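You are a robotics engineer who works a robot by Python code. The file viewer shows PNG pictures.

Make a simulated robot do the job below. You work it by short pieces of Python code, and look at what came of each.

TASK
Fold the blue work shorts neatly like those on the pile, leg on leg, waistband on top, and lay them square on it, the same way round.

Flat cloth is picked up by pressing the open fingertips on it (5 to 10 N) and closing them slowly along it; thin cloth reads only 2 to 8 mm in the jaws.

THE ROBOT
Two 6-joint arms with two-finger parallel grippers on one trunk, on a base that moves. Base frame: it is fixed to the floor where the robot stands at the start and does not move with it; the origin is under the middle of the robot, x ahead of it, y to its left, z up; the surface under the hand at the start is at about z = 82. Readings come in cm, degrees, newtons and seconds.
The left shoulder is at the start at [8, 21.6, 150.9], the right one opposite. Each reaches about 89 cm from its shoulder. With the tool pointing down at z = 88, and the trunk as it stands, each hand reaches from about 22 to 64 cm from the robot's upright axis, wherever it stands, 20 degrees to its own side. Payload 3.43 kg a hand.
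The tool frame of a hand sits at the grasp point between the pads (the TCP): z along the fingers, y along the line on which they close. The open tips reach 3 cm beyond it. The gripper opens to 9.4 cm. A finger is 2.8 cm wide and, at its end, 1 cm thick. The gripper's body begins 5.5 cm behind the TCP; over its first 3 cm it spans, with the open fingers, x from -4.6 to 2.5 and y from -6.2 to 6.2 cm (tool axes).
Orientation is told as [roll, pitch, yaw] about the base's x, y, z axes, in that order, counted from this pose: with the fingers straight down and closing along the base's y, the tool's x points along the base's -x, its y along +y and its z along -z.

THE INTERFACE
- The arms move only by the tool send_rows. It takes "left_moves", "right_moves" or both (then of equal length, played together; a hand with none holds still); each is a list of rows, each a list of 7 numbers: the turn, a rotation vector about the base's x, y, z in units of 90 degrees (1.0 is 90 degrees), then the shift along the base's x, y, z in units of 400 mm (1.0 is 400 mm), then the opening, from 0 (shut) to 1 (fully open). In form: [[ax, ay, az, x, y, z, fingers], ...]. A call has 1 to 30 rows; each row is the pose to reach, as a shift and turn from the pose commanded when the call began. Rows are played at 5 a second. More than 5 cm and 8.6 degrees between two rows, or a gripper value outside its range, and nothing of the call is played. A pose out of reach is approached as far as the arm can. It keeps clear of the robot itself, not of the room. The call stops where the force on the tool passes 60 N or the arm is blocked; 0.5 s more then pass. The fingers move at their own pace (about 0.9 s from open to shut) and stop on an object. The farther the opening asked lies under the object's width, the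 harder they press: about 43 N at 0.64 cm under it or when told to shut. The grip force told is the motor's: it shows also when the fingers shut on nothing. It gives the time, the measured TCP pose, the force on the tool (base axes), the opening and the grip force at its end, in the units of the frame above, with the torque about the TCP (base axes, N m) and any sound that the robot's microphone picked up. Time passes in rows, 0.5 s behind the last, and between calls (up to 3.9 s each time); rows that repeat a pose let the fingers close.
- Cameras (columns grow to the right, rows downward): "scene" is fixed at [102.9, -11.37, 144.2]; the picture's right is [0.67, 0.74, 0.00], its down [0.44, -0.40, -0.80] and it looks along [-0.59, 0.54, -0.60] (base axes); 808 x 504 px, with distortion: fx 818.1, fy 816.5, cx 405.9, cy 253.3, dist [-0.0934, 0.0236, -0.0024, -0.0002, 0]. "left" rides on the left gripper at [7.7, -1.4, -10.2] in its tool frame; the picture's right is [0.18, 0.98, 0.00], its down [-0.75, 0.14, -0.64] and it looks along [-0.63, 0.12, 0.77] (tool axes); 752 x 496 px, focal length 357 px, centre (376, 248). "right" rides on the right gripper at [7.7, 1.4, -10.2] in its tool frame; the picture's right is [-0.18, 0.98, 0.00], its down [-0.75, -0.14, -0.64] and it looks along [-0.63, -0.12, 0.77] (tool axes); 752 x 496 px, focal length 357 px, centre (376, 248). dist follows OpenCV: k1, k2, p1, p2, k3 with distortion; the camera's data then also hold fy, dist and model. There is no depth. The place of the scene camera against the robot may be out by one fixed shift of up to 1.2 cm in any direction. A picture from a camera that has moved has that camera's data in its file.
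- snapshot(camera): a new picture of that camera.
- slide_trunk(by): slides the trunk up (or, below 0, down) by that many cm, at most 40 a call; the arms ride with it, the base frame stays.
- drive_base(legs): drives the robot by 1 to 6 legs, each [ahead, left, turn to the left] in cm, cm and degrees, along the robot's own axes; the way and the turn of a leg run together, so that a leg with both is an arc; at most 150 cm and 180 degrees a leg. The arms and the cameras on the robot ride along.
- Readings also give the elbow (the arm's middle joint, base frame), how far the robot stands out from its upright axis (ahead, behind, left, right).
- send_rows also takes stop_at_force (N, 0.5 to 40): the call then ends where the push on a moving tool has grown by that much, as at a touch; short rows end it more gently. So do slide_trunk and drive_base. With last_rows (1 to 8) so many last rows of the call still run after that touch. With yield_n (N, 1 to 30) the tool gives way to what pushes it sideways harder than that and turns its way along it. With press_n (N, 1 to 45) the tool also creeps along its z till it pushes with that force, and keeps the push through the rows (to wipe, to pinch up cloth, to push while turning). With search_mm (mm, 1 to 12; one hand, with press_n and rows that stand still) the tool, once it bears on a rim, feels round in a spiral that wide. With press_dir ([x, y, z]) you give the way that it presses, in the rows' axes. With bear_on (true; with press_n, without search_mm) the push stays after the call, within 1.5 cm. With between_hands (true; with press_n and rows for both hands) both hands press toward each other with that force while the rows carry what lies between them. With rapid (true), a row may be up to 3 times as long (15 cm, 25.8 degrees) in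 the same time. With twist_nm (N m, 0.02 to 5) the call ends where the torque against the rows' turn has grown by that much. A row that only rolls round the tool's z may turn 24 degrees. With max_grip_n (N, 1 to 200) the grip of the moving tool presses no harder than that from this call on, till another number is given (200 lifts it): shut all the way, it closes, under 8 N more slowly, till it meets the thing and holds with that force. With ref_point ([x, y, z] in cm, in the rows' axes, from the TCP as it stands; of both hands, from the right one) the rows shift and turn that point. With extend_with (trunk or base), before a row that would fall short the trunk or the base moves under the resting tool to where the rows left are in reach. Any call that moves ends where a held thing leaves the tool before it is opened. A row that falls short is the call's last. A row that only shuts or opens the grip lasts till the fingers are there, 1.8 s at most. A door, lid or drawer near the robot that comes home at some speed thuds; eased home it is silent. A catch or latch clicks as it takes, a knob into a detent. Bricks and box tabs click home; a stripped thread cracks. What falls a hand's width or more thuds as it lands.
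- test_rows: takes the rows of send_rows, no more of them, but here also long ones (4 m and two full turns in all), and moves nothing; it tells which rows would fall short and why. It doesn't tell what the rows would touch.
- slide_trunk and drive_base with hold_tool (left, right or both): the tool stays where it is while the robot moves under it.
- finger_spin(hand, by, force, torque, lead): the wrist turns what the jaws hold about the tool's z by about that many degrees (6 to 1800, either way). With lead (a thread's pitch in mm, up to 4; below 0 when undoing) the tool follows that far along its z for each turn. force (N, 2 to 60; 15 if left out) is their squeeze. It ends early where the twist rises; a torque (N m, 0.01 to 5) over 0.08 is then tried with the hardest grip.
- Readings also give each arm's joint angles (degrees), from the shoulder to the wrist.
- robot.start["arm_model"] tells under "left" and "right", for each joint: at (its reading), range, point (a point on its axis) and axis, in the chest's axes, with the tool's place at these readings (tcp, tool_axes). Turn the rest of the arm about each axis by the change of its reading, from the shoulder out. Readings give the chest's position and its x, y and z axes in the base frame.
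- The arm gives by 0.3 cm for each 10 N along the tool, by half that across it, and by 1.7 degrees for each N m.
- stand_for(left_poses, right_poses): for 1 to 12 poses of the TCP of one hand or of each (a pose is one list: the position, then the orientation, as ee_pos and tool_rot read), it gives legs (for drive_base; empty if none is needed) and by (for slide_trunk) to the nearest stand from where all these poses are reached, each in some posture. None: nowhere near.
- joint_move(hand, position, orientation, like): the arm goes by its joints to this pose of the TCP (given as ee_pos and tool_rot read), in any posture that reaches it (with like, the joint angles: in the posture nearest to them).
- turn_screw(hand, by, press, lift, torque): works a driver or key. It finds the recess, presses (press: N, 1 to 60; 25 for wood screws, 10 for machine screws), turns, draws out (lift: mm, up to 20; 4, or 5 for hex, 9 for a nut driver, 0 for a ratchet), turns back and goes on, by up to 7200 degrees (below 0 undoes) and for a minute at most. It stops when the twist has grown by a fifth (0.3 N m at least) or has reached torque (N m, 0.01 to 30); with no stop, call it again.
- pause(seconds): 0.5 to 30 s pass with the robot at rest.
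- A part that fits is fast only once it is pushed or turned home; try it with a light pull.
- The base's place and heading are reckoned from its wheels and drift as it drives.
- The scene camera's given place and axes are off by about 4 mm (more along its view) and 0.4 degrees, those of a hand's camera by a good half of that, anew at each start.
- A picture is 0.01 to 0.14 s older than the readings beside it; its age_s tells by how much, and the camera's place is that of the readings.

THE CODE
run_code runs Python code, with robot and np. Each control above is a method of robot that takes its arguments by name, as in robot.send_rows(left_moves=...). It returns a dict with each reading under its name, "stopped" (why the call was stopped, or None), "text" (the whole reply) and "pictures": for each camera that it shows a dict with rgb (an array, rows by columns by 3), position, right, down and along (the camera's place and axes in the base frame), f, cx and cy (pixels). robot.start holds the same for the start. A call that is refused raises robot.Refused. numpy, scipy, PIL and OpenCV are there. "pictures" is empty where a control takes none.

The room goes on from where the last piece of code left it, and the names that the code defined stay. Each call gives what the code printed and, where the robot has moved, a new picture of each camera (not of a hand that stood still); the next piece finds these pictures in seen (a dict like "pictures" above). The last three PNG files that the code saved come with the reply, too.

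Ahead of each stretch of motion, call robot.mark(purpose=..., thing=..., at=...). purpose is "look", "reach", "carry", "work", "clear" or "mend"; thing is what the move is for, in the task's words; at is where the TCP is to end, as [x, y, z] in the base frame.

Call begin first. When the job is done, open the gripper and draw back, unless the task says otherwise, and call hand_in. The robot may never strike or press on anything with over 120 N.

Request:
begin()

```text
The code runs in /workdir/runs/start0.
clock: 0.0
left_ee_pos: [42.36, 47.72, 106.2]
left_tool_rot: [0.0, 0.1, 0.1]
left_force: [0.0, 0.0, 0.0]
left_moment: [0.0, 0.0, 0.0]
left_opening: 9.39
left_gripper_force: 0.1
left_joint angles: [37.3, 14.7, 0.0, 100.1, -0.1, -114.9, -37.2]
left_elbow: [18.2, 29.3, 116.8]
right_ee_pos: [58.07, 4.68, 113.53]
right_tool_rot: [0.0, 0.0, 0.0]
right_force: [0.0, 0.0, 0.0]
right_moment: [0.0, 0.0, 0.0]
right_opening: 9.39
right_gripper_force: 0.1
right_joint angles: [-27.7, 39.3, 0.0, 73.6, 0.0, -112.8, 27.6]
right_elbow: [30.8, -9.6, 125.1]
trunk travel left (down, up): [-84.0, 0.0]
robot x, y, heading: [0.25, 0.21, 0.1]
stands out: [63.0, 33.0, 54.0, 31.0]
chest position: [0.04, 0.02, 150.84]
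chest axes: [[1.0, 0.0, -0.0002], [0.0, 1.0, -0.0001], [0.0002, 0.0001, 1.0]]
at 0 s; pictures: scene, right, left
```

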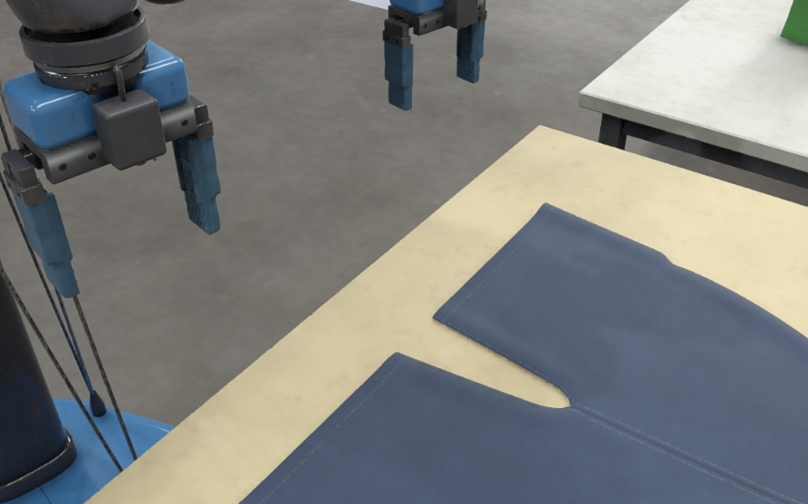

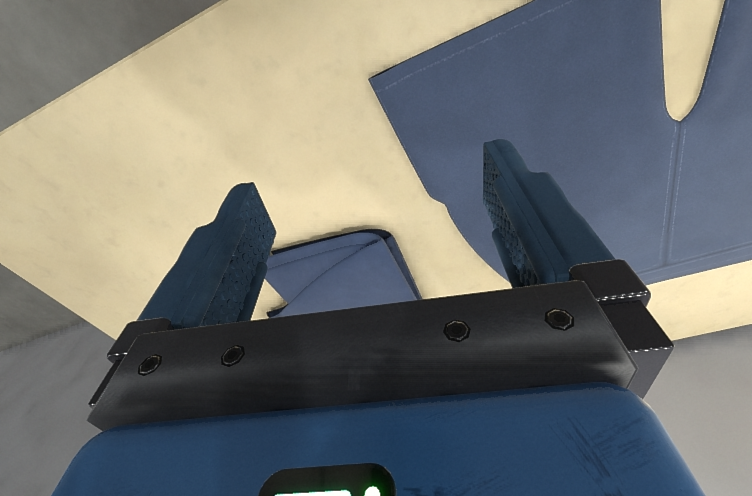

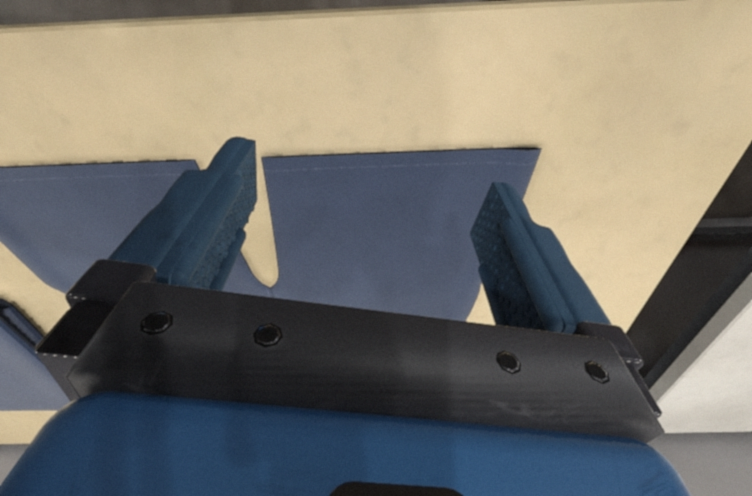

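```python
import numpy as np, cv2
from PIL import Image
s=robot.start
print(s.keys())
for k,p in s['pictures'].items():
    print(k,{a:(b if a!='rgb' else b.shape) for a,b in p.items()})
print(s['arm_model'])
print(s['text'])
```

```text
dict_keys(['stopped', 'text', 'clock', 'left_ee_pos', 'left_tool_rot', 'left_force', 'left_moment', 'left_opening', 'left_gripper_force', 'left_joint angles', 'left_elbow', 'right_ee_pos', 'right_tool_rot', 'right_force', 'right_moment', 'right_opening', 'right_gripper_force', 'right_joint angles', 'right_elbow', 'trunk travel left (down, up)', 'robot x, y, heading', 'stands out', 'chest position', 'chest axes', 'pictures', 'arm_model'])
scene {'position': array([102.9 , -11.37, 144.2 ]), 'right': array([0.6737, 0.739 , 0.    ]), 'down': array([ 0.4407, -0.4018, -0.8027]), 'along': array([-0.5931,  0.5408, -0.5964]), 'f': 818.1, 'cx': 405.9, 'cy': 253.3, 'fy': 816.5, 'dist': array([-0.0934,  0.0236, -0.0024, -0.0002,  0.    ]), 'model': 'radial', 'age_s': 0.115, 'rgb': (504, 808, 3)}
right {'position': array([ 50.45,   6.19, 123.68]), 'right': array([ 1.830e-01,  9.831e-01, -2.000e-04]), 'down': array([ 0.7533, -0.1401,  0.6426]), 'along': array([ 0.6317, -0.1177, -0.7663]), 'f': 357.3, 'cx': 376.0, 'cy': 248.0, 'age_s': 0.109, 'rgb': (496, 752, 3)}
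left {'position': array([ 34.83,  46.34, 116.46]), 'right': array([-0.1871,  0.9824,  0.0012]), 'down': array([0.754 , 0.1428, 0.6411]), 'along': array([ 0.6297,  0.1209, -0.7674]), 'f': 357.3, 'cx': 376.0, 'cy': 248.0, 'age_s': 0.118, 'rgb': (496, 752, 3)}
{'left': {'at': [37.25, 14.73, 0.0, 100.11, -0.09, -114.88, -37.15], 'range': [[-107.0, 107.0], [-66.0, 124.0], [0.0, 0.0], [2.0, 147.0], [-164.0, 164.0], [-115.0, 115.0], [-172.0, 172.0]], 'point': [[7.96, 21.54, 10.21], [7.96, 21.55, 0.03], [10.17, 23.22, -10.49], [18.16, 29.29, -34.08], [26.73, 35.82, -33.17], [42.33, 47.68, -24.09], [42.32, 47.68, -31.09]], 'axis': [[-0.0002, -0.0001, 1.0], [0.6053, -0.796, 0.0001], [0.0, 0.0, 0.0], [0.6053, -0.796, 0.0001], [-0.7222, -0.5493, -0.4203], [0.6058, -0.7956, -0.0014], [0.0012, -0.0008, 1.0]], 'slides': [False, False, False, False, False, False, False], 'tcp': [42.31, 47.69, -44.59], 'tool_axes': [[-1.0, -0.0023, 0.0012], [-0.0023, 1.0, 0.0008], [-0.0012, 0.0008, -1.0]]}, 'right': {'at': [-27.67, 39.25, 0.0, 73.6, -0.03, -112.84, 27.62], 'range': [[-107.0, 107.0], [-66.0, 124.0], [0.0, 0.0], [2.0, 147.0], [-164.0, 164.0], [-115.0, 115.0], [-172.0, 172.0]], 'point': [[7.96, -21.58, 10.21], [7.96, -21.58, 0.02], [14.06, -18.39, -8.4], [30.82, -9.6, -25.7], [40.38, -4.58, -25.16], [58.01, 4.66, -16.77], [58.01, 4.66, -23.77]], 'axis': [[0.0002, 0.0001, -1.0], [0.4644, -0.8856, 0.0], [0.0, 0.0, 0.0], [0.4644, -0.8856, 0.0], [0.816, 0.4279, 0.3886], [0.4642, -0.8857, 0.0004], [0.0006, -0.0002, -1.0]], 'slides': [False, False, False, False, False, False, False], 'tcp': [58.02, 4.65, -37.27], 'tool_axes': [[-1.0, -0.0007, -0.0006], [-0.0007, 1.0, -0.0002], [0.0006, -0.0002, -1.0]]}}
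clock: 0.0
left_ee_pos: [42.36, 47.72, 106.2]
left_tool_rot: [0.0, 0.1, 0.1]
left_force: [0.0, 0.0, 0.0]
left_moment: [0.0, 0.0, 0.0]
left_opening: 9.39
left_gripper_force: 0.1
left_joint angles: [37.3, 14.7, 0.0, 100.1, -0.1, -114.9, -37.2]
left_elbow: [18.2, 29.3, 116.8]
right_ee_pos: [58.07, 4.68, 113.53]
right_tool_rot: [0.0, 0.0, 0.0]
right_force: [0.0, 0.0, 0.0]
right_moment: [0.0, 0.0, 0.0]
right_opening: 9.39
right_gripper_force: 0.1
right_joint angles: [-27.7, 39.3, 0.0, 73.6, 0.0, -112.8, 27.6]
right_elbow: [30.8, -9.6, 125.1]
trunk travel left (down, up): [-84.0, 0.0]
robot x, y, heading: [0.25, 0.21, 0.1]
stands out: [63.0, 33.0, 54.0, 31.0]
chest position: [0.04, 0.02, 150.84]
chest axes: [[1.0, 0.0, -0.0002], [0.0, 1.0, -0.0001], [0.0002, 0.0001, 1.0]]
at 0 s; pictures: none, as the robot has not moved
```

```python
from PIL import ImageDraw
def proj(p,P):
    P=np.asarray(P,float); d=P-p['position']
    x=d@p['right']; y=d@p['down']; z=d@p['along']
    z=np.where(z<1e-3,np.nan,z)
    x=x/z;y=y/z
    if 'dist' in p:
        k1,k2,p1,p2,k3=p['dist']; r2=x*x+y*y
        f=1+k1*r2+k2*r2*r2+k3*r2**3
        bad=r2>0.8
        x,y=x*f+2*p1*x*y+p2*(r2+2*x*x), y*f+p1*(r2+2*y*y)+2*p2*x*y
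        x=np.where(bad,np.nan,x)
    return np.stack([p['cx']+p['f']*x,p['cy']+p.get('fy',p['f'])*y],-1)
def ray(p,u,v):
    if 'dist' in p:
        K=np.array([[p['f'],0,p['cx']],[0,p['fy'],p['cy']],[0,0,1]])
        x,y=cv2.undistortPoints(np.array([[[u,v]]],float),K,np.array(p['dist'],float))[0,0]
    else:
        x=(u-p['cx'])/p['f'];y=(v-p['cy'])/p['f']
    d=p['along']+x*p['right']+y*p['down']
    return d/np.linalg.norm(d)
def bp(p,u,v,z=82):
    d=ray(p,u,v); t=(z-p['position'][2])/d[2]
    return p['position']+t*d
def ortho(p,z=82,xr=(10,120),yr=(-50,100),s=7,grid=True):
    # picture: up=+x, left=+y
    xs=np.arange(xr[1],xr[0],-1/s); ys=np.arange(yr[1],yr[0],-1/s)
    X,Y=np.meshgrid(xs,ys,indexing='ij')
    uv=proj(p,np.stack([X,Y,np.full_like(X,z)],-1))
    uv=np.nan_to_num(uv,nan=-10).astype(np.float32)
    im=cv2.remap(np.ascontiguousarray(p['rgb']),uv[...,0],uv[...,1],cv2.INTER_CUBIC)
    if grid: im=gridon(im,xr,yr,s,10 if grid is True else grid)
    return im
def gridon(im,xr,yr,s,st=10):
    im=im.copy(); ov=im.copy()
    for x in range(int(np.ceil(xr[0]/st)*st),int(xr[1])+1,st):
        r=int(round((xr[1]-x)*s)); cv2.line(ov,(0,r),(im.shape[1],r),(255,255,255),1); cv2.putText(im,str(x),(2,r-2),0,0.4,(255,0,0),1); cv2.putText(ov,str(x),(2,r-2),0,0.4,(255,0,0),1)
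    for y in range(int(np.ceil(yr[0]/st)*st),int(yr[1])+1,st):
        c=int(round((yr[1]-y)*s)); cv2.line(ov,(c,0),(c,im.shape[0]),(255,255,255),1); cv2.putText(im,str(y),(c+2,12),0,0.4,(255,0,0),1); cv2.putText(ov,str(y),(c+2,12),0,0.4,(255,0,0),1)
    return cv2.addWeighted(im,0.7,ov,0.3,0)
def save(im,n): Image.fromarray(im).save(n)
P0=s['pictures']
for k in P0: save(ortho(P0[k]),f'o_{k}.png')
```

```text
at 0 s; pictures: o_scene.png, o_right.png, o_left.png
```

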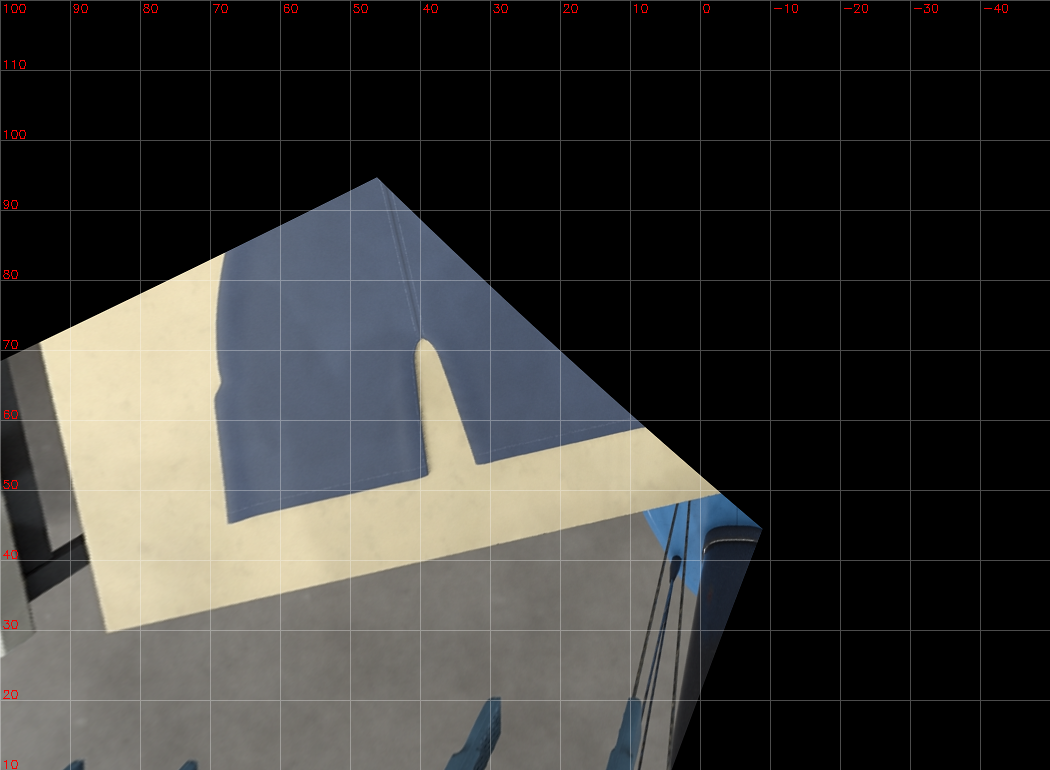

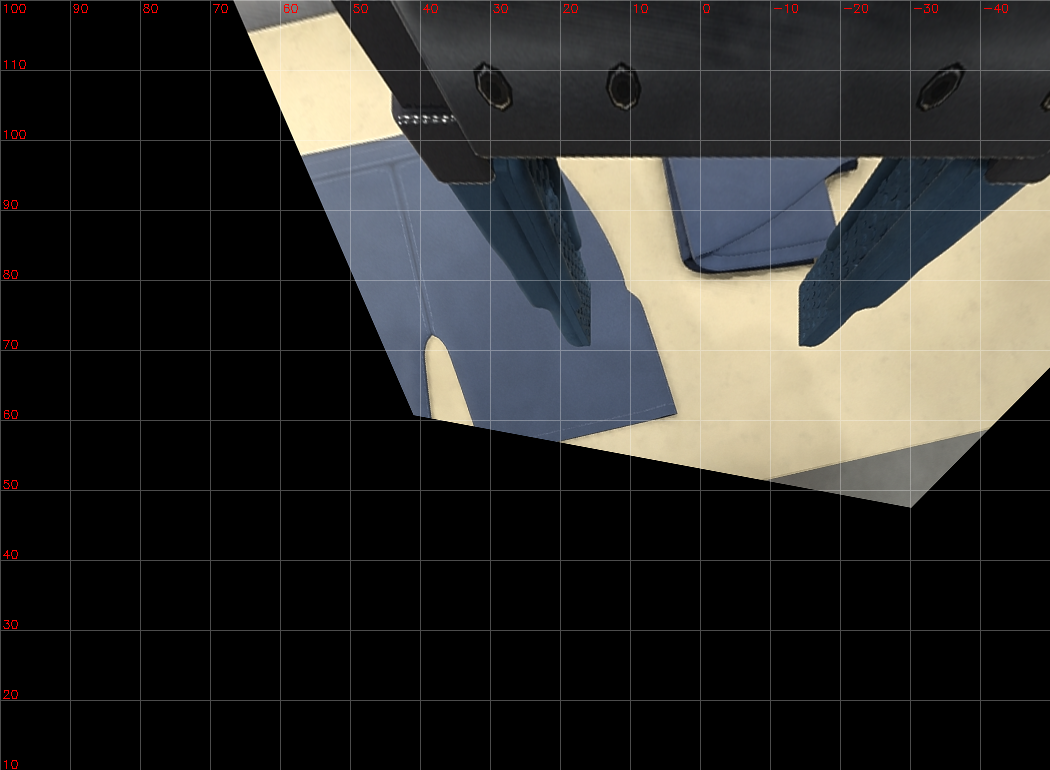

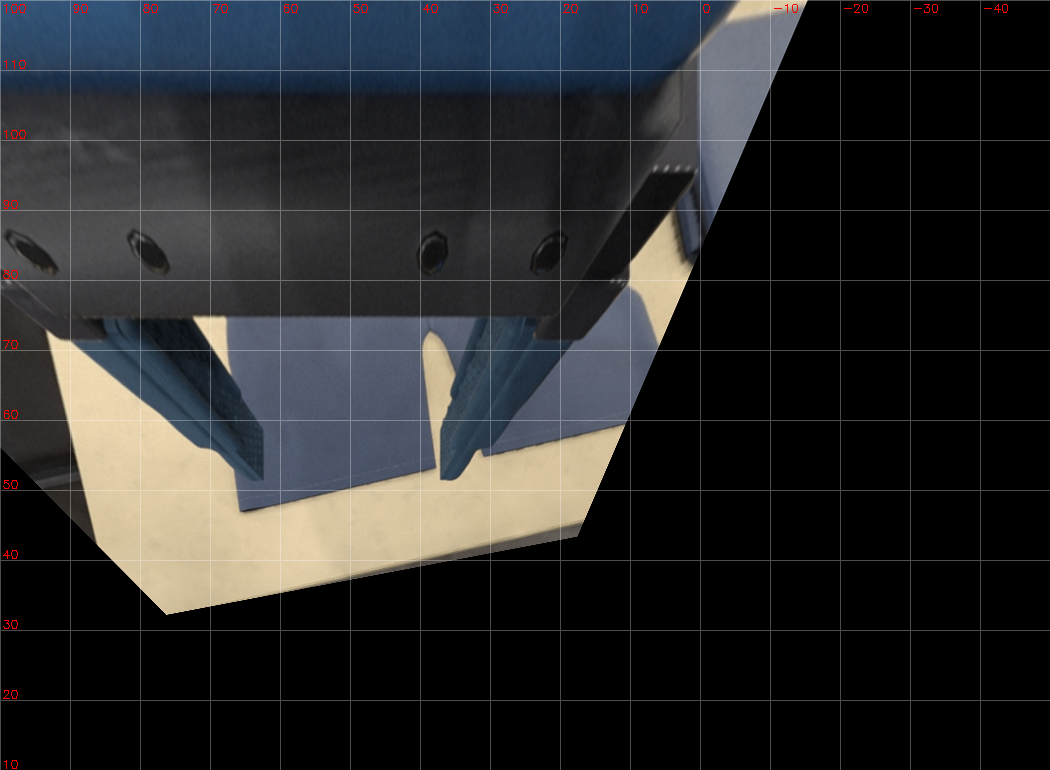

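```python
def crop(p,box,k=4,rot=False):
    im=Image.fromarray(p['rgb']).crop(box); im=im.resize((im.width*k,im.height*k),Image.LANCZOS)
    return np.array(im.rotate(180) if rot else im)
save(crop(P0['right'],(240,200,460,340),5,True),'c1.png')
save(crop(P0['left'],(0,270,120,460),5,True),'c2.png')
save(crop(P0['right'],(560,0,752,360),3,True),'c3.png')
```

```text
at 0 s; pictures: c1.png, c2.png, c3.png
```

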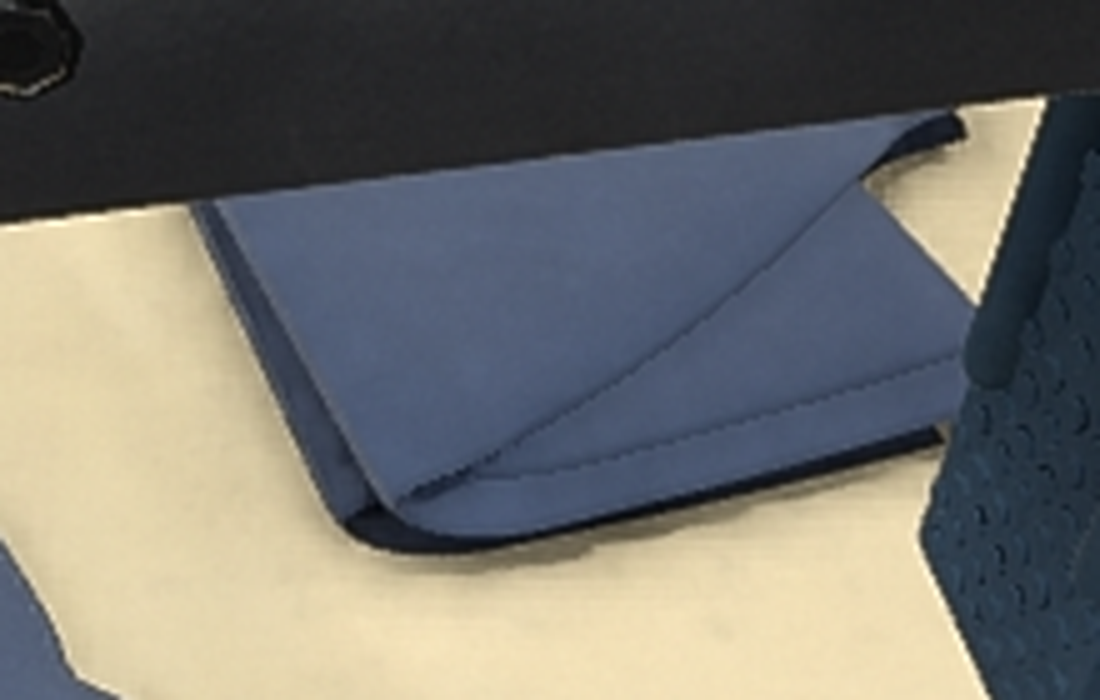

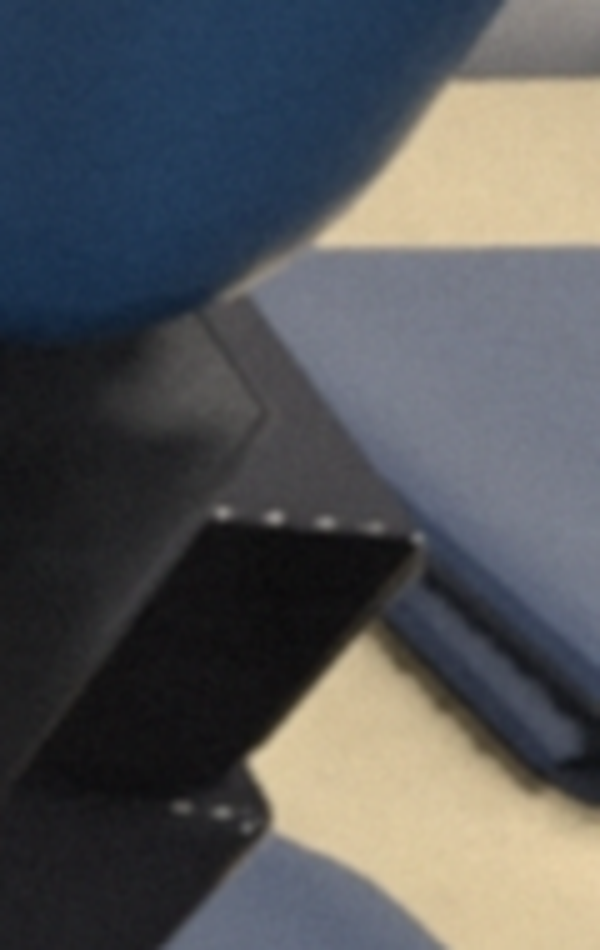

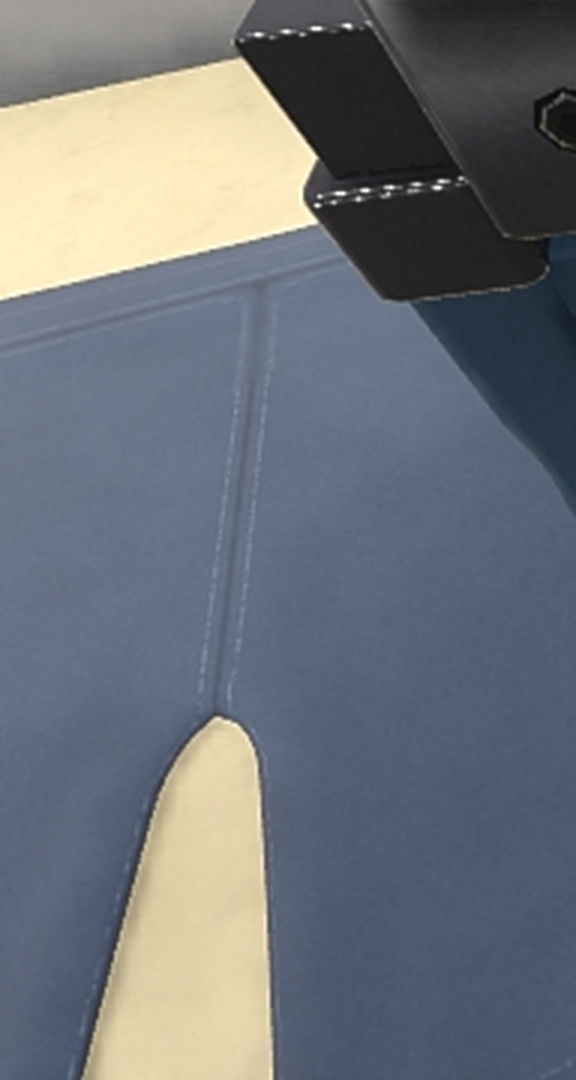

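```python
p=P0['scene']
im=Image.fromarray(p['rgb']).resize((1616,1008),Image.LANCZOS)
big=Image.new('RGB',(1900,1200)); big.paste(im,(284,0)); d=ImageDraw.Draw(big)
def dr(P,c):
    uv=proj(p,P)*2+[284,0]; uv=uv[~np.isnan(uv).any(1)]
    if len(uv)>1: d.line([tuple(q) for q in uv],fill=c,width=1)
for z in (20,30,40,60,80):
    t=np.linspace(0,2*np.pi,100)
    for r,c in ((10,'red'),(20,'yellow'),(30,'lime')):
        if z>30 and r>10: continue
        dr(np.stack([r*np.cos(t),r*np.sin(t),np.full(100,z)],1),c)
dr(np.array([[0,0,z] for z in range(0,120,5)]),'white')
big.crop((0,300,1000,1200)).save('c1.png')
print(proj(p,[[0,0,z] for z in (0,20,40,60,80)]))
for z in (15,20,25,30,35): print(z,bp(p,97,412,z),bp(p,75,455,z),bp(p,170,425,z))
for a in [(540,125),(88,500),(300,325)]: print(bp(p,*a))
for a in [(0,133),(221,0)]: print('r',bp(P0['right'],*a))
for a in [(0,28),(690,0)]: print('l',bp(P0['left'],*a))
for pos in ([60,10,85],[70,10,85],[75,10,85],[80,10,85],[85,10,85],[100,10,85]):
    print(pos,robot.stand_for(left_poses=[pos+[0,0,0]]))
```

```text
[[ 90.61301122 592.60703039]
 [ 62.96393599 532.31602993]
 [ 30.546384   460.08773028]
 [ -7.75082777 372.46303538]
 [-53.29415569 264.80738346]]
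15 [-27.84484528  18.927571    15.        ] [-19.92028256  10.2206815   15.        ] [-14.21717455  28.90220214  15.        ]
20 [-22.78506024  17.75506438  20.        ] [-15.16717565   9.38512881  20.        ] [-9.68477615 27.34368038 20.        ]
25 [-17.72527521  16.58255776  25.        ] [-10.41406874   8.54957612  25.        ] [-5.15237776 25.78515863 25.        ]
30 [-12.66549018  15.41005115  30.        ] [-5.66096183  7.71402343 30.        ] [-0.61997936 24.22663687 30.        ]
35 [-7.60570514 14.23754453 35.        ] [-0.90785492  6.87847074 35.        ] [ 3.91241903 22.66811512 35.        ]
[29.86621266 84.7115252  82.        ]
[49.58594747 -2.38082009 82.        ]
[43.06961814 26.80897149 82.        ]
r [ 58.87524786 -41.24106964  82.        ]
r [51.4626203  -9.17682422 82.        ]
l [45.56225598 16.69515335 82.        ]
l [33.17792601 71.52023648 82.        ]
[60, 10, 85] {'stopped': None, 'text': 'legs: [[15.0, 0.0, 0.0]]\nby: -10.0', 'legs': [[15.0, 0.0, 0.0]], 'by': -10.0, 'pictures': {}}
[70, 10, 85] {'stopped': None, 'text': 'legs: [[15.0, -7.5, 0.0]]\nby: -20.0', 'legs': [[15.0, -7.5, 0.0]], 'by': -20.0, 'pictures': {}}
[75, 10, 85] {'stopped': None, 'text': 'legs: [[22.5, -7.5, 0.0]]\nby: -20.0', 'legs': [[22.5, -7.5, 0.0]], 'by': -20.0, 'pictures': {}}
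[80, 10, 85] {'stopped': None, 'text': 'legs: [[30.0, -7.5, 0.0]]\nby: -10.0', 'legs': [[30.0, -7.5, 0.0]], 'by': -10.0, 'pictures': {}}
[85, 10, 85] {'stopped': None, 'text': 'legs: [[30.0, -7.5, 0.0]]\nby: -20.0', 'legs': [[30.0, -7.5, 0.0]], 'by': -20.0, 'pictures': {}}
[100, 10, 85] {'stopped': None, 'text': 'legs: [[37.5, -22.5, 0.0], [0.0, 0.0, -30.0]]\nby: -20.0', 'legs': [[37.5, -22.5, 0.0], [0.0, 0.0, -30.0]], 'by': -20.0, 'pictures': {}}
at 0 s; pictures: scene, c1.png
```

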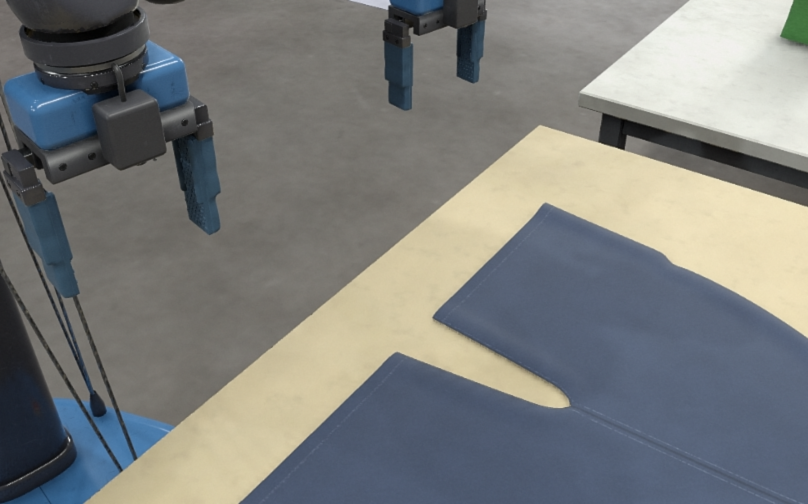

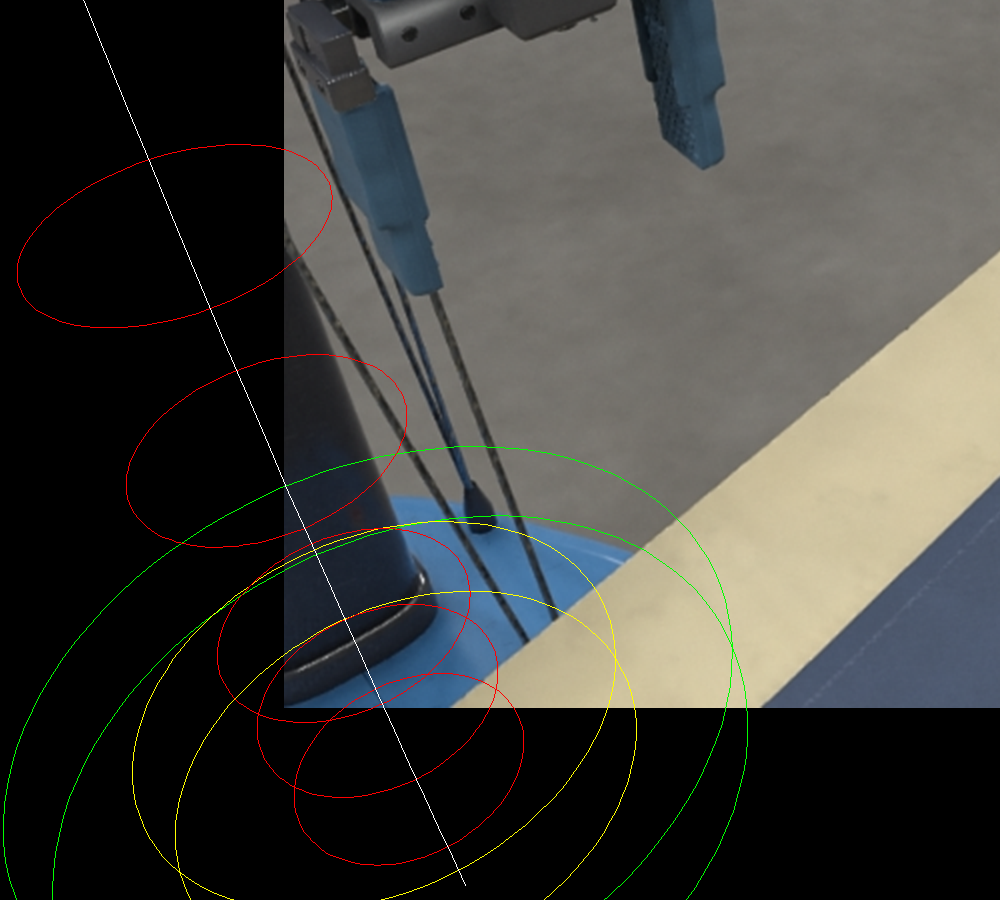

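```python
from scipy.spatial.transform import Rotation as Rot
from scipy.optimize import least_squares
def tri(obs):
    A=np.zeros((3,3));b=np.zeros(3)
    for p,(u,v) in obs:
        d=ray(p,u,v);M=np.eye(3)-np.outer(d,d);A+=M;b+=M@p['position']
    X=np.linalg.solve(A,b)
    return X,[np.round(proj(p,X)-uv,1) for p,uv in obs]
print('crotch',tri([(P0['right'],(679.5,121.5)),(P0['left'],(271,287))]))
print('crotch3',tri([(P0['right'],(679.5,121.5)),(P0['left'],(271,287)),(P0['scene'],(570,405))]))
TH=np.radians(12.8)
def T2B(q):
    q=np.asarray(q,float); c,s_=np.cos(TH),np.sin(TH); o=q.copy()
    o[...,0]=c*q[...,0]-s_*q[...,1]; o[...,1]=s_*q[...,0]+c*q[...,1]; return o
def B2T(q):
    q=np.asarray(q,float); c,s_=np.cos(TH),np.sin(TH); o=q.copy()
    o[...,0]=c*q[...,0]+s_*q[...,1]; o[...,1]=-s_*q[...,0]+c*q[...,1]; return o
for n,k,uv in [('hemRo','right',(368.5,78)),('crotch','right',(679.5,121.5)),('hemLo','left',(541,149)),('hemLi','left',(262,157)),('hemRi','left',(196,160)),('crotch','left',(271,287)),
               ('tabR1','right',(0,266)),('tabR2','right',(110,338)),('tabfar','right',(700,333)),('near','right',(0,133)),('near','right',(221,0)),('near','left',(0,28)),('near','left',(690,0)),('leftedge','left',(750,143)),
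               ('hemLo','scene',(547,203)),('hemLi','scene',(433,319)),('hemRi','scene',(397,352)),('crotch','scene',(570,405))]:
    print(n,k,B2T(bp(P0[k],*uv,82)).round(1))
AM=s['arm_model']
def fk(h,q):
    m=AM[h]; R=np.eye(3); t=np.zeros(3); pts=[]
    for i in range(7):
        pt=np.array(m['point'][i]); pts.append(R@pt+t)
        ax=np.array(m['axis'][i]); 
        if np.linalg.norm(ax)<.5: continue
        Ri=Rot.from_rotvec(ax/np.linalg.norm(ax)*np.radians(q[i]-m['at'][i])).as_matrix()
        t=t+R@(pt-Ri@pt); R=R@Ri
    return R@np.array(m['tcp'])+t, R@np.array(m['tool_axes']).T, np.array(pts)
print(fk('left',s['left_joint angles']))
r=robot.test_rows(left_moves=[[0,0,0,0.3,-1.1,-0.3,1]],right_moves=[[0,0,0,0,0,-0.3,1]]); print(r)
```

```text
crotch (array([72.61765602, 38.71980098, 81.7900008 ]), [array([1.1, 1.6]), array([-0.4, -1.6])])
crotch3 (array([72.19797144, 38.80481006, 82.42791569]), [array([6.8, 0. ]), array([-0.8, -0.3]), array([-2.2,  4.8])])
hemRo right [ 60.2 -10.2  82. ]
crotch right [79.  21.4 82. ]
hemLo left [60.5 53.8 82. ]
hemLi left [60.3 25.1 82. ]
hemRi left [60.4 18.2 82. ]
crotch left [79.5 21.7 82. ]
tabR1 right [ 62.4 -75.4  82. ]
tabR2 right [ 83.1 -75.1  82. ]
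tabfar right [126.4  29.2  82. ]
near right [ 48.3 -53.3  82. ]
near right [ 48.2 -20.4  82. ]
near left [48.1  6.2 82. ]
near left [48.2 62.4 82. ]
leftedge left [60.6 74.8 82. ]
hemLo scene [59.4 55.7 82. ]
hemLi scene [59.8 26.2 82. ]
hemRi scene [59.6 19.3 82. ]
crotch scene [78.8 23.  82. ]
(array([ 42.25946441,  47.70291409, -44.61788201]), array([[-9.99998280e-01, -2.37324268e-03, -2.12951919e-03],
       [-2.37290083e-03,  1.00000011e+00,  2.89860561e-04],
       [ 2.13067042e-03,  2.92154828e-04, -9.99998731e-01]]), array([[ 7.96000000e+00,  2.15400000e+01,  1.02100000e+01],
       [ 7.95999216e+00,  2.15499982e+01,  2.99999983e-02],
       [ 1.01641530e+01,  2.32185860e+01, -1.04914490e+01],
       [ 1.81390288e+01,  2.92880659e+01, -3.40867000e+01],
       [ 2.67038307e+01,  3.58259251e+01, -3.31842225e+01],
       [ 4.22985142e+01,  4.77033730e+01, -2.41179070e+01],
       [ 4.22820129e+01,  4.76998005e+01, -3.11178938e+01]]))
{'stopped': None, 'text': 'left hand would fall short: row 1 (row 1: the arm would meet the other arm; short by 8.8 cm and 0.0 degrees; another posture of the arm reaches the last pose; with extend_with the robot looks for a place from which the rows are in reach)\nright hand would fall short: row 1 (row 1: the arm would meet the other arm; short by 0.8 cm and 0.0 degrees; another posture of the arm reaches the last pose; with extend_with the robot looks for a place from which the rows are in reach)', 'left hand would fall short': 'row 1 (row 1: the arm would meet the other arm; short by 8.8 cm and 0.0 degrees; another posture of the arm reaches the last pose; with extend_with the robot looks for a place from which the rows are in reach)', 'right hand would fall short': 'row 1 (row 1: the arm would meet the other arm; short by 0.8 cm and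 0.0 degrees; another posture of the arm reaches the last pose; with extend_with the robot looks for a place from which the rows are in reach)', 'pictures': {}}
at 0 s; pictures: scene
```

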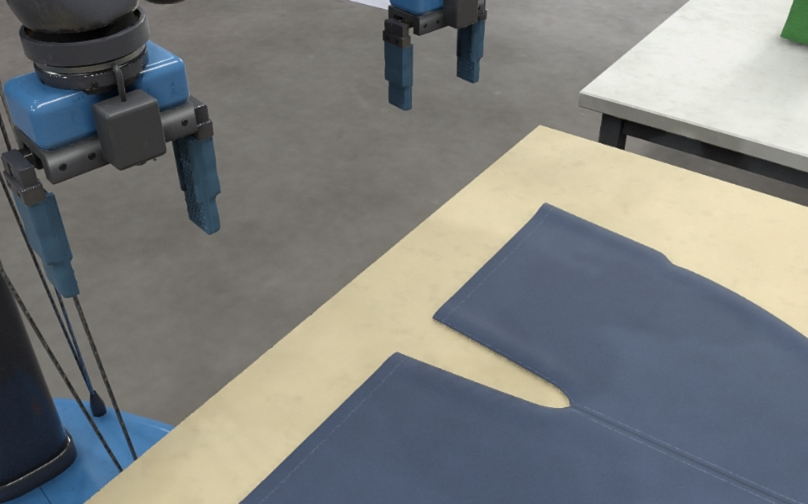

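```python
R0=np.diag([-1.,1,-1])
def Rt(phi=0,psi=0,yaw=0):  # tool rotation in table axes: yaw first, then tilt about v (psi), then about u (phi)
    return (Rot.from_euler('x',phi,degrees=True)*Rot.from_euler('y',psi,degrees=True)*Rot.from_euler('z',yaw,degrees=True)).as_matrix()@R0
def Rz(a): return Rot.from_euler('z',a,degrees=True).as_matrix()
L1,L2,L3=36.4,32.0,20.5
def aik(h,st,P,R):
    # st=(u,v,heading,chest z) in table axes; returns joint summary and link points
    u,v,hd,z=st; sg=1 if h=='left' else -1
    S=np.array([u,v,z])+Rz(hd)@np.array([7.96,21.56*sg,0])
    W=np.asarray(P,float)-L3*R[:,2]; d=W-S; r=np.hypot(d[0],d[1]); D=np.linalg.norm(d)
    az=np.arctan2(d[1],d[0]); q1=(np.degrees(az)-hd+180)%360-180
    Dc=min(D,L1+L2-1e-3)
    a=np.arccos(np.clip((L1**2+Dc**2-L2**2)/(2*L1*Dc),-1,1)); el=np.arctan2(d[2],r)-a
    e=np.array([np.cos(az),np.sin(az),0])
    E=S+L1*(np.cos(el)*e+np.sin(el)*np.array([0,0,1]))
    f=(W-E)/np.linalg.norm(W-E)
    q6=np.degrees(np.arccos(np.clip(f@R[:,2],-1,1)))
    return dict(S=S,E=E,W=W,P=np.asarray(P,float),D=D,q1=q1,q6=q6,R=R)
print(aik('left',(0,0,0,150.84),s['left_ee_pos'],R0)); print(aik('right',(0,0,0,150.84),s['right_ee_pos'],R0))
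def segd(a,b,c,d,n=8):
    t=np.linspace(0,1,n)[:,None]; A=a+(b-a)*t; B=c+(d-c)*t
    return np.sqrt(((A[:,None]-B[None])**2).sum(-1)).min()
def clear(a,b):
    sa=[(a['S'],a['E'],5.5),(a['E'],a['W'],5),(a['W'],a['P']-5*a['R'][:,2],7)]
    sb=[(b['S'],b['E'],5.5),(b['E'],b['W'],5),(b['W'],b['P']-5*b['R'][:,2],7)]
    return min(segd(p,q,r_,t)-ra-rb for p,q,ra in sa for r_,t,rb in sb)
def margin(st,PL,RL,PR,RR,verbose=False):
    a=aik('left',st,PL,RL);b=aik('right',st,PR,RR)
    m=dict(DL=67.5-a['D'],DR=67.5-b['D'],q6L=(113-a['q6'])/2,q6R=(113-b['q6'])/2,cl=clear(a,b)-1,eL=a['E'][2]-91,eR=b['E'][2]-91,q1L=(100-abs(a['q1']))/2,q1R=(100-abs(b['q1']))/2)
    if verbose: return {k:round(float(x),1) for k,x in m.items()}
    return min(m.values())
from scipy.optimize import differential_evolution
def pose_tip(u,v,h,phi,psi=0):
    R=Rt(phi,psi); return np.array([u,v,82+h])-3*R[:,2],R
def cfg(name,psiN=0,psiF=0):
    if name=='start': return pose_tip(65,-7,0,0,psiN)+pose_tip(102,3,0,0,psiF)
    if name=='apex': return pose_tip(65,21.5,26,0,-30)+pose_tip(102,21.5,15,0,-20)
    if name=='end': return pose_tip(65,48,1.5,-35,psiN)+pose_tip(102,38,1.5,-35,psiF)
for names in (['start'],['apex'],['end'],['start','apex'],['apex','end']):
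    C=[cfg(n,0,-10) for n in names]
    r=differential_evolution(lambda x:-min(margin(x,*c) for c in C),[(15,29),(-45,42),(-10,90),(120,150.8)],maxiter=30,popsize=10,seed=0,tol=1e-3,polish=False)
    print(names,r.x.round(1),round(-r.fun,1),[margin(r.x,*c,verbose=True) for c in C])
```

```text
{'S': array([  7.96,  21.56, 150.84]), 'E': array([ 18.14742552,  29.30718174, 116.76423829]), 'W': array([ 42.36,  47.72, 126.7 ]), 'P': array([ 42.36,  47.72, 106.2 ]), 'D': np.float64(49.5019716779039), 'q1': np.float64(37.251722438172465), 'q6': np.float64(108.08891655278157), 'R': array([[-1.,  0.,  0.],
       [ 0.,  1.,  0.],
       [ 0.,  0., -1.]])}
{'S': array([  7.96, -21.56, 150.84]), 'E': array([ 30.82809868,  -9.58516645, 125.17653522]), 'W': array([ 58.07,   4.68, 134.03]), 'P': array([ 58.07,   4.68, 113.53]), 'D': np.float64(59.009539906696446), 'q1': np.float64(27.638711645878175), 'q6': np.float64(106.06160617329195), 'R': array([[-1.,  0.,  0.],
       [ 0.,  1.,  0.],
       [ 0.,  0., -1.]])}
['start'] [ 28.6 -39.1  67.2 121.6] 1.6 [{'DL': 9.6, 'DR': 2.1, 'q6L': 2.3, 'q6R': 13.3, 'cl': 1.6, 'eL': 4.4, 'eR': 12.0, 'q1L': 24.9, 'q1R': 37.8}]
['apex'] [ 28.9 -22.9  89.3 132.6] 9.0 [{'DL': 9.0, 'DR': 9.1, 'q6L': 9.1, 'q6R': 9.1, 'cl': 9.0, 'eL': 21.6, 'eR': 16.9, 'q1L': 24.5, 'q1R': 25.5}]
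['end'] [ 28.9  31.2  60.1 132.7] 7.2 [{'DL': 7.2, 'DR': 7.2, 'q6L': 7.3, 'q6R': 8.4, 'cl': 7.2, 'eL': 11.5, 'eR': 11.4, 'q1L': 27.0, 'q1R': 33.6}]
['start', 'apex'] [ 29.  -14.7  58.8 147.2] 1.1 [{'DL': 1.4, 'DR': 1.1, 'q6L': 23.1, 'q6R': 28.1, 'cl': 1.1, 'eL': 27.1, 'eR': 27.3, 'q1L': 14.9, 'q1R': 33.4}, {'DL': 20.9, 'DR': 2.4, 'q6L': 11.6, 'q6R': 21.8, 'cl': 10.8, 'eL': 22.7, 'eR': 31.6, 'q1L': 33.3, 'q1R': 42.5}]
['apex', 'end'] [ 19.2  41.9  65.6 128.7] -0.8 [{'DL': 5.2, 'DR': 11.5, 'q6L': 11.1, 'q6R': 7.1, 'cl': -0.7, 'eL': 23.4, 'eR': 13.1, 'q1L': -0.8, 'q1R': 7.3}, {'DL': 0.0, 'DR': 4.8, 'q6L': 15.7, 'q6R': 13.0, 'cl': -0.3, 'eL': 18.7, 'eR': 11.2, 'q1L': 18.8, 'q1R': 22.8}]
at 0 s; pictures: none, as the robot has not moved
```

```python
last=s
def basepose(r=None):
    r=r or last; x,y,h=r['robot x, y, heading']; uv=B2T([x,y]); return np.array([uv[0],uv[1],h-12.8])
def leg_to(u,v,hd,frm=None):
    b=basepose() if frm is None else np.array(frm,float)
    d=(Rz(-b[2])@np.array([u-b[0],v-b[1],0]))[:2]; th=np.radians(hd-b[2])
    if abs(th)>1e-4:
        M=np.array([[np.sin(th),-(1-np.cos(th))],[1-np.cos(th),np.sin(th)]])/th; d=np.linalg.solve(M,d)
    return [round(float(d[0]),2),round(float(d[1]),2),round(float(hd-b[2]),2)]
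lg=leg_to(20,-24,0); print(lg)
robot.mark(purpose='look',thing='the pile',at=[float(a) for a in T2B([78,-19.4,113.5])])
last=robot.drive_base(legs=[lg]); print(last['text']); print(basepose())
```

```text
[22.31, -21.87, 12.7]
clock: 3.3
left_ee_pos: [55.5, 37.04, 106.19]
left_tool_rot: [0.1, 0.1, 12.5]
left_force: [0.4, 0.9, 0.2]
left_moment: [-0.33, 0.17, 0.05]
left_opening: 9.39
left_gripper_force: 0.0
left_joint angles: [37.3, 14.7, 0.0, 100.1, -0.1, -114.9, -37.2]
left_elbow: [35.8, 13.9, 116.8]
right_ee_pos: [80.09, -1.65, 113.46]
right_tool_rot: [0.0, 0.0, 12.4]
right_force: [2.4, -0.7, -0.3]
right_moment: [0.09, 0.35, 0.03]
right_opening: 9.39
right_gripper_force: 0.0
right_joint angles: [-27.7, 39.3, 0.0, 73.5, 0.0, -112.8, 27.6]
right_elbow: [56.5, -21.4, 125.2]
trunk travel left (down, up): [-84.0, 0.0]
robot x, y, heading: [24.18, -18.44, 12.1]
stands out: [63.0, 36.0, 54.0, 35.0]
chest position: [24.39, -18.64, 150.84]
chest axes: [[0.9769, 0.2137, -0.0008], [-0.2137, 0.9769, 0.0005], [0.0009, -0.0004, 1.0]]
[ 19.49375709 -23.33879677  -0.7       ]
at 3 s; pictures: scene, right, left
```

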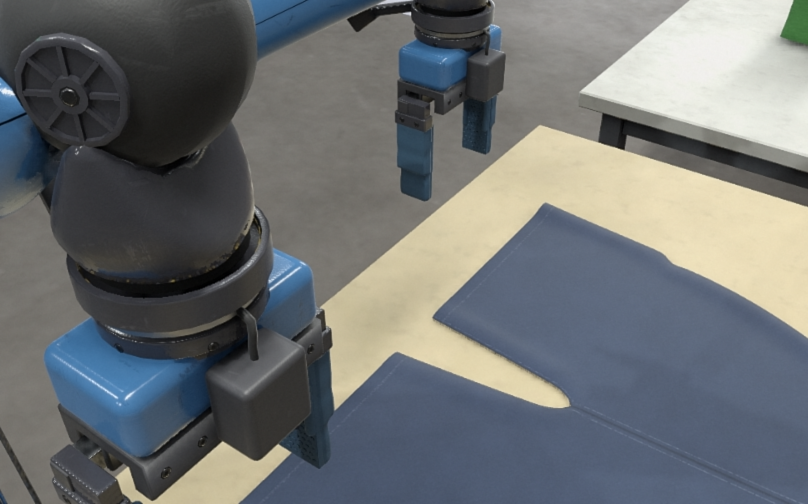

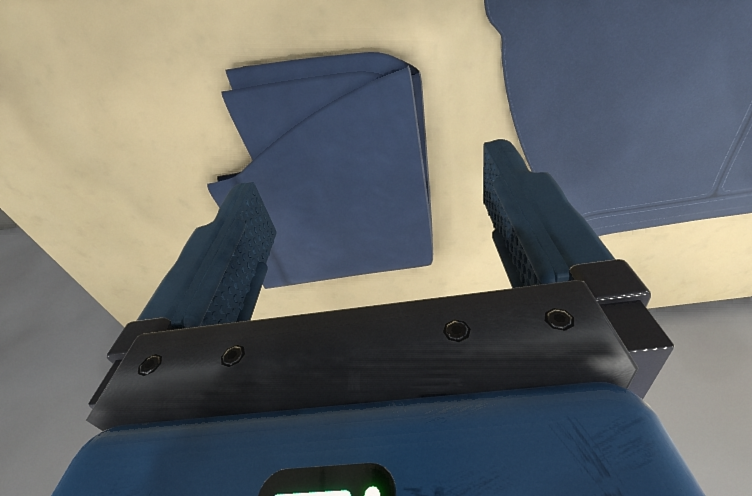

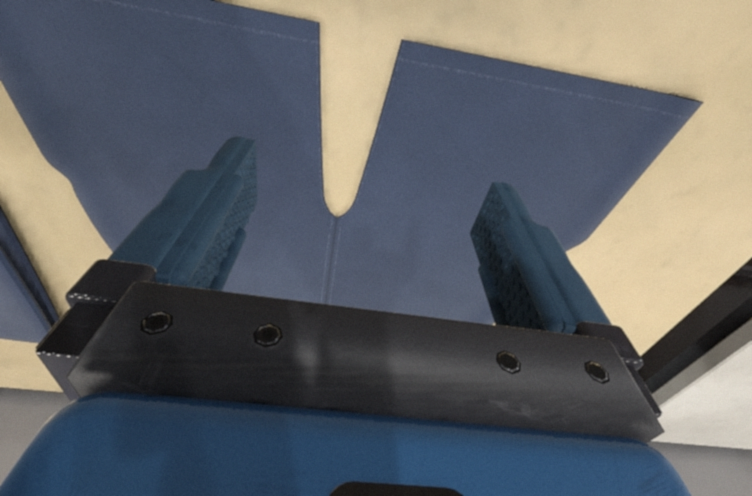

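```python
P1=dict(seen)
def orthoT(p,z=82,ur=(45,130),vr=(-60,70),s=8,grid=10):
    xs=np.arange(ur[1],ur[0],-1/s); ys=np.arange(vr[1],vr[0],-1/s)
    X,Y=np.meshgrid(xs,ys,indexing='ij')
    uv=proj(p,T2B(np.stack([X,Y,np.full_like(X,z)],-1)))
    uv=np.nan_to_num(uv,nan=-10).astype(np.float32)
    im=cv2.remap(np.ascontiguousarray(p['rgb']),uv[...,0],uv[...,1],cv2.INTER_CUBIC)
    if grid: im=gridon(im,ur,vr,s,grid)
    return im
save(orthoT(P1['right']),'c1.png'); save(orthoT(P1['left']),'c2.png')
im=crop(P1['right'],(190,35,450,305),4,True); save(np.clip(im.astype(float)*1.6,0,255).astype(np.uint8),'c3.png')
```

```text
at 3 s; pictures: c1.png, c2.png, c3.png
```

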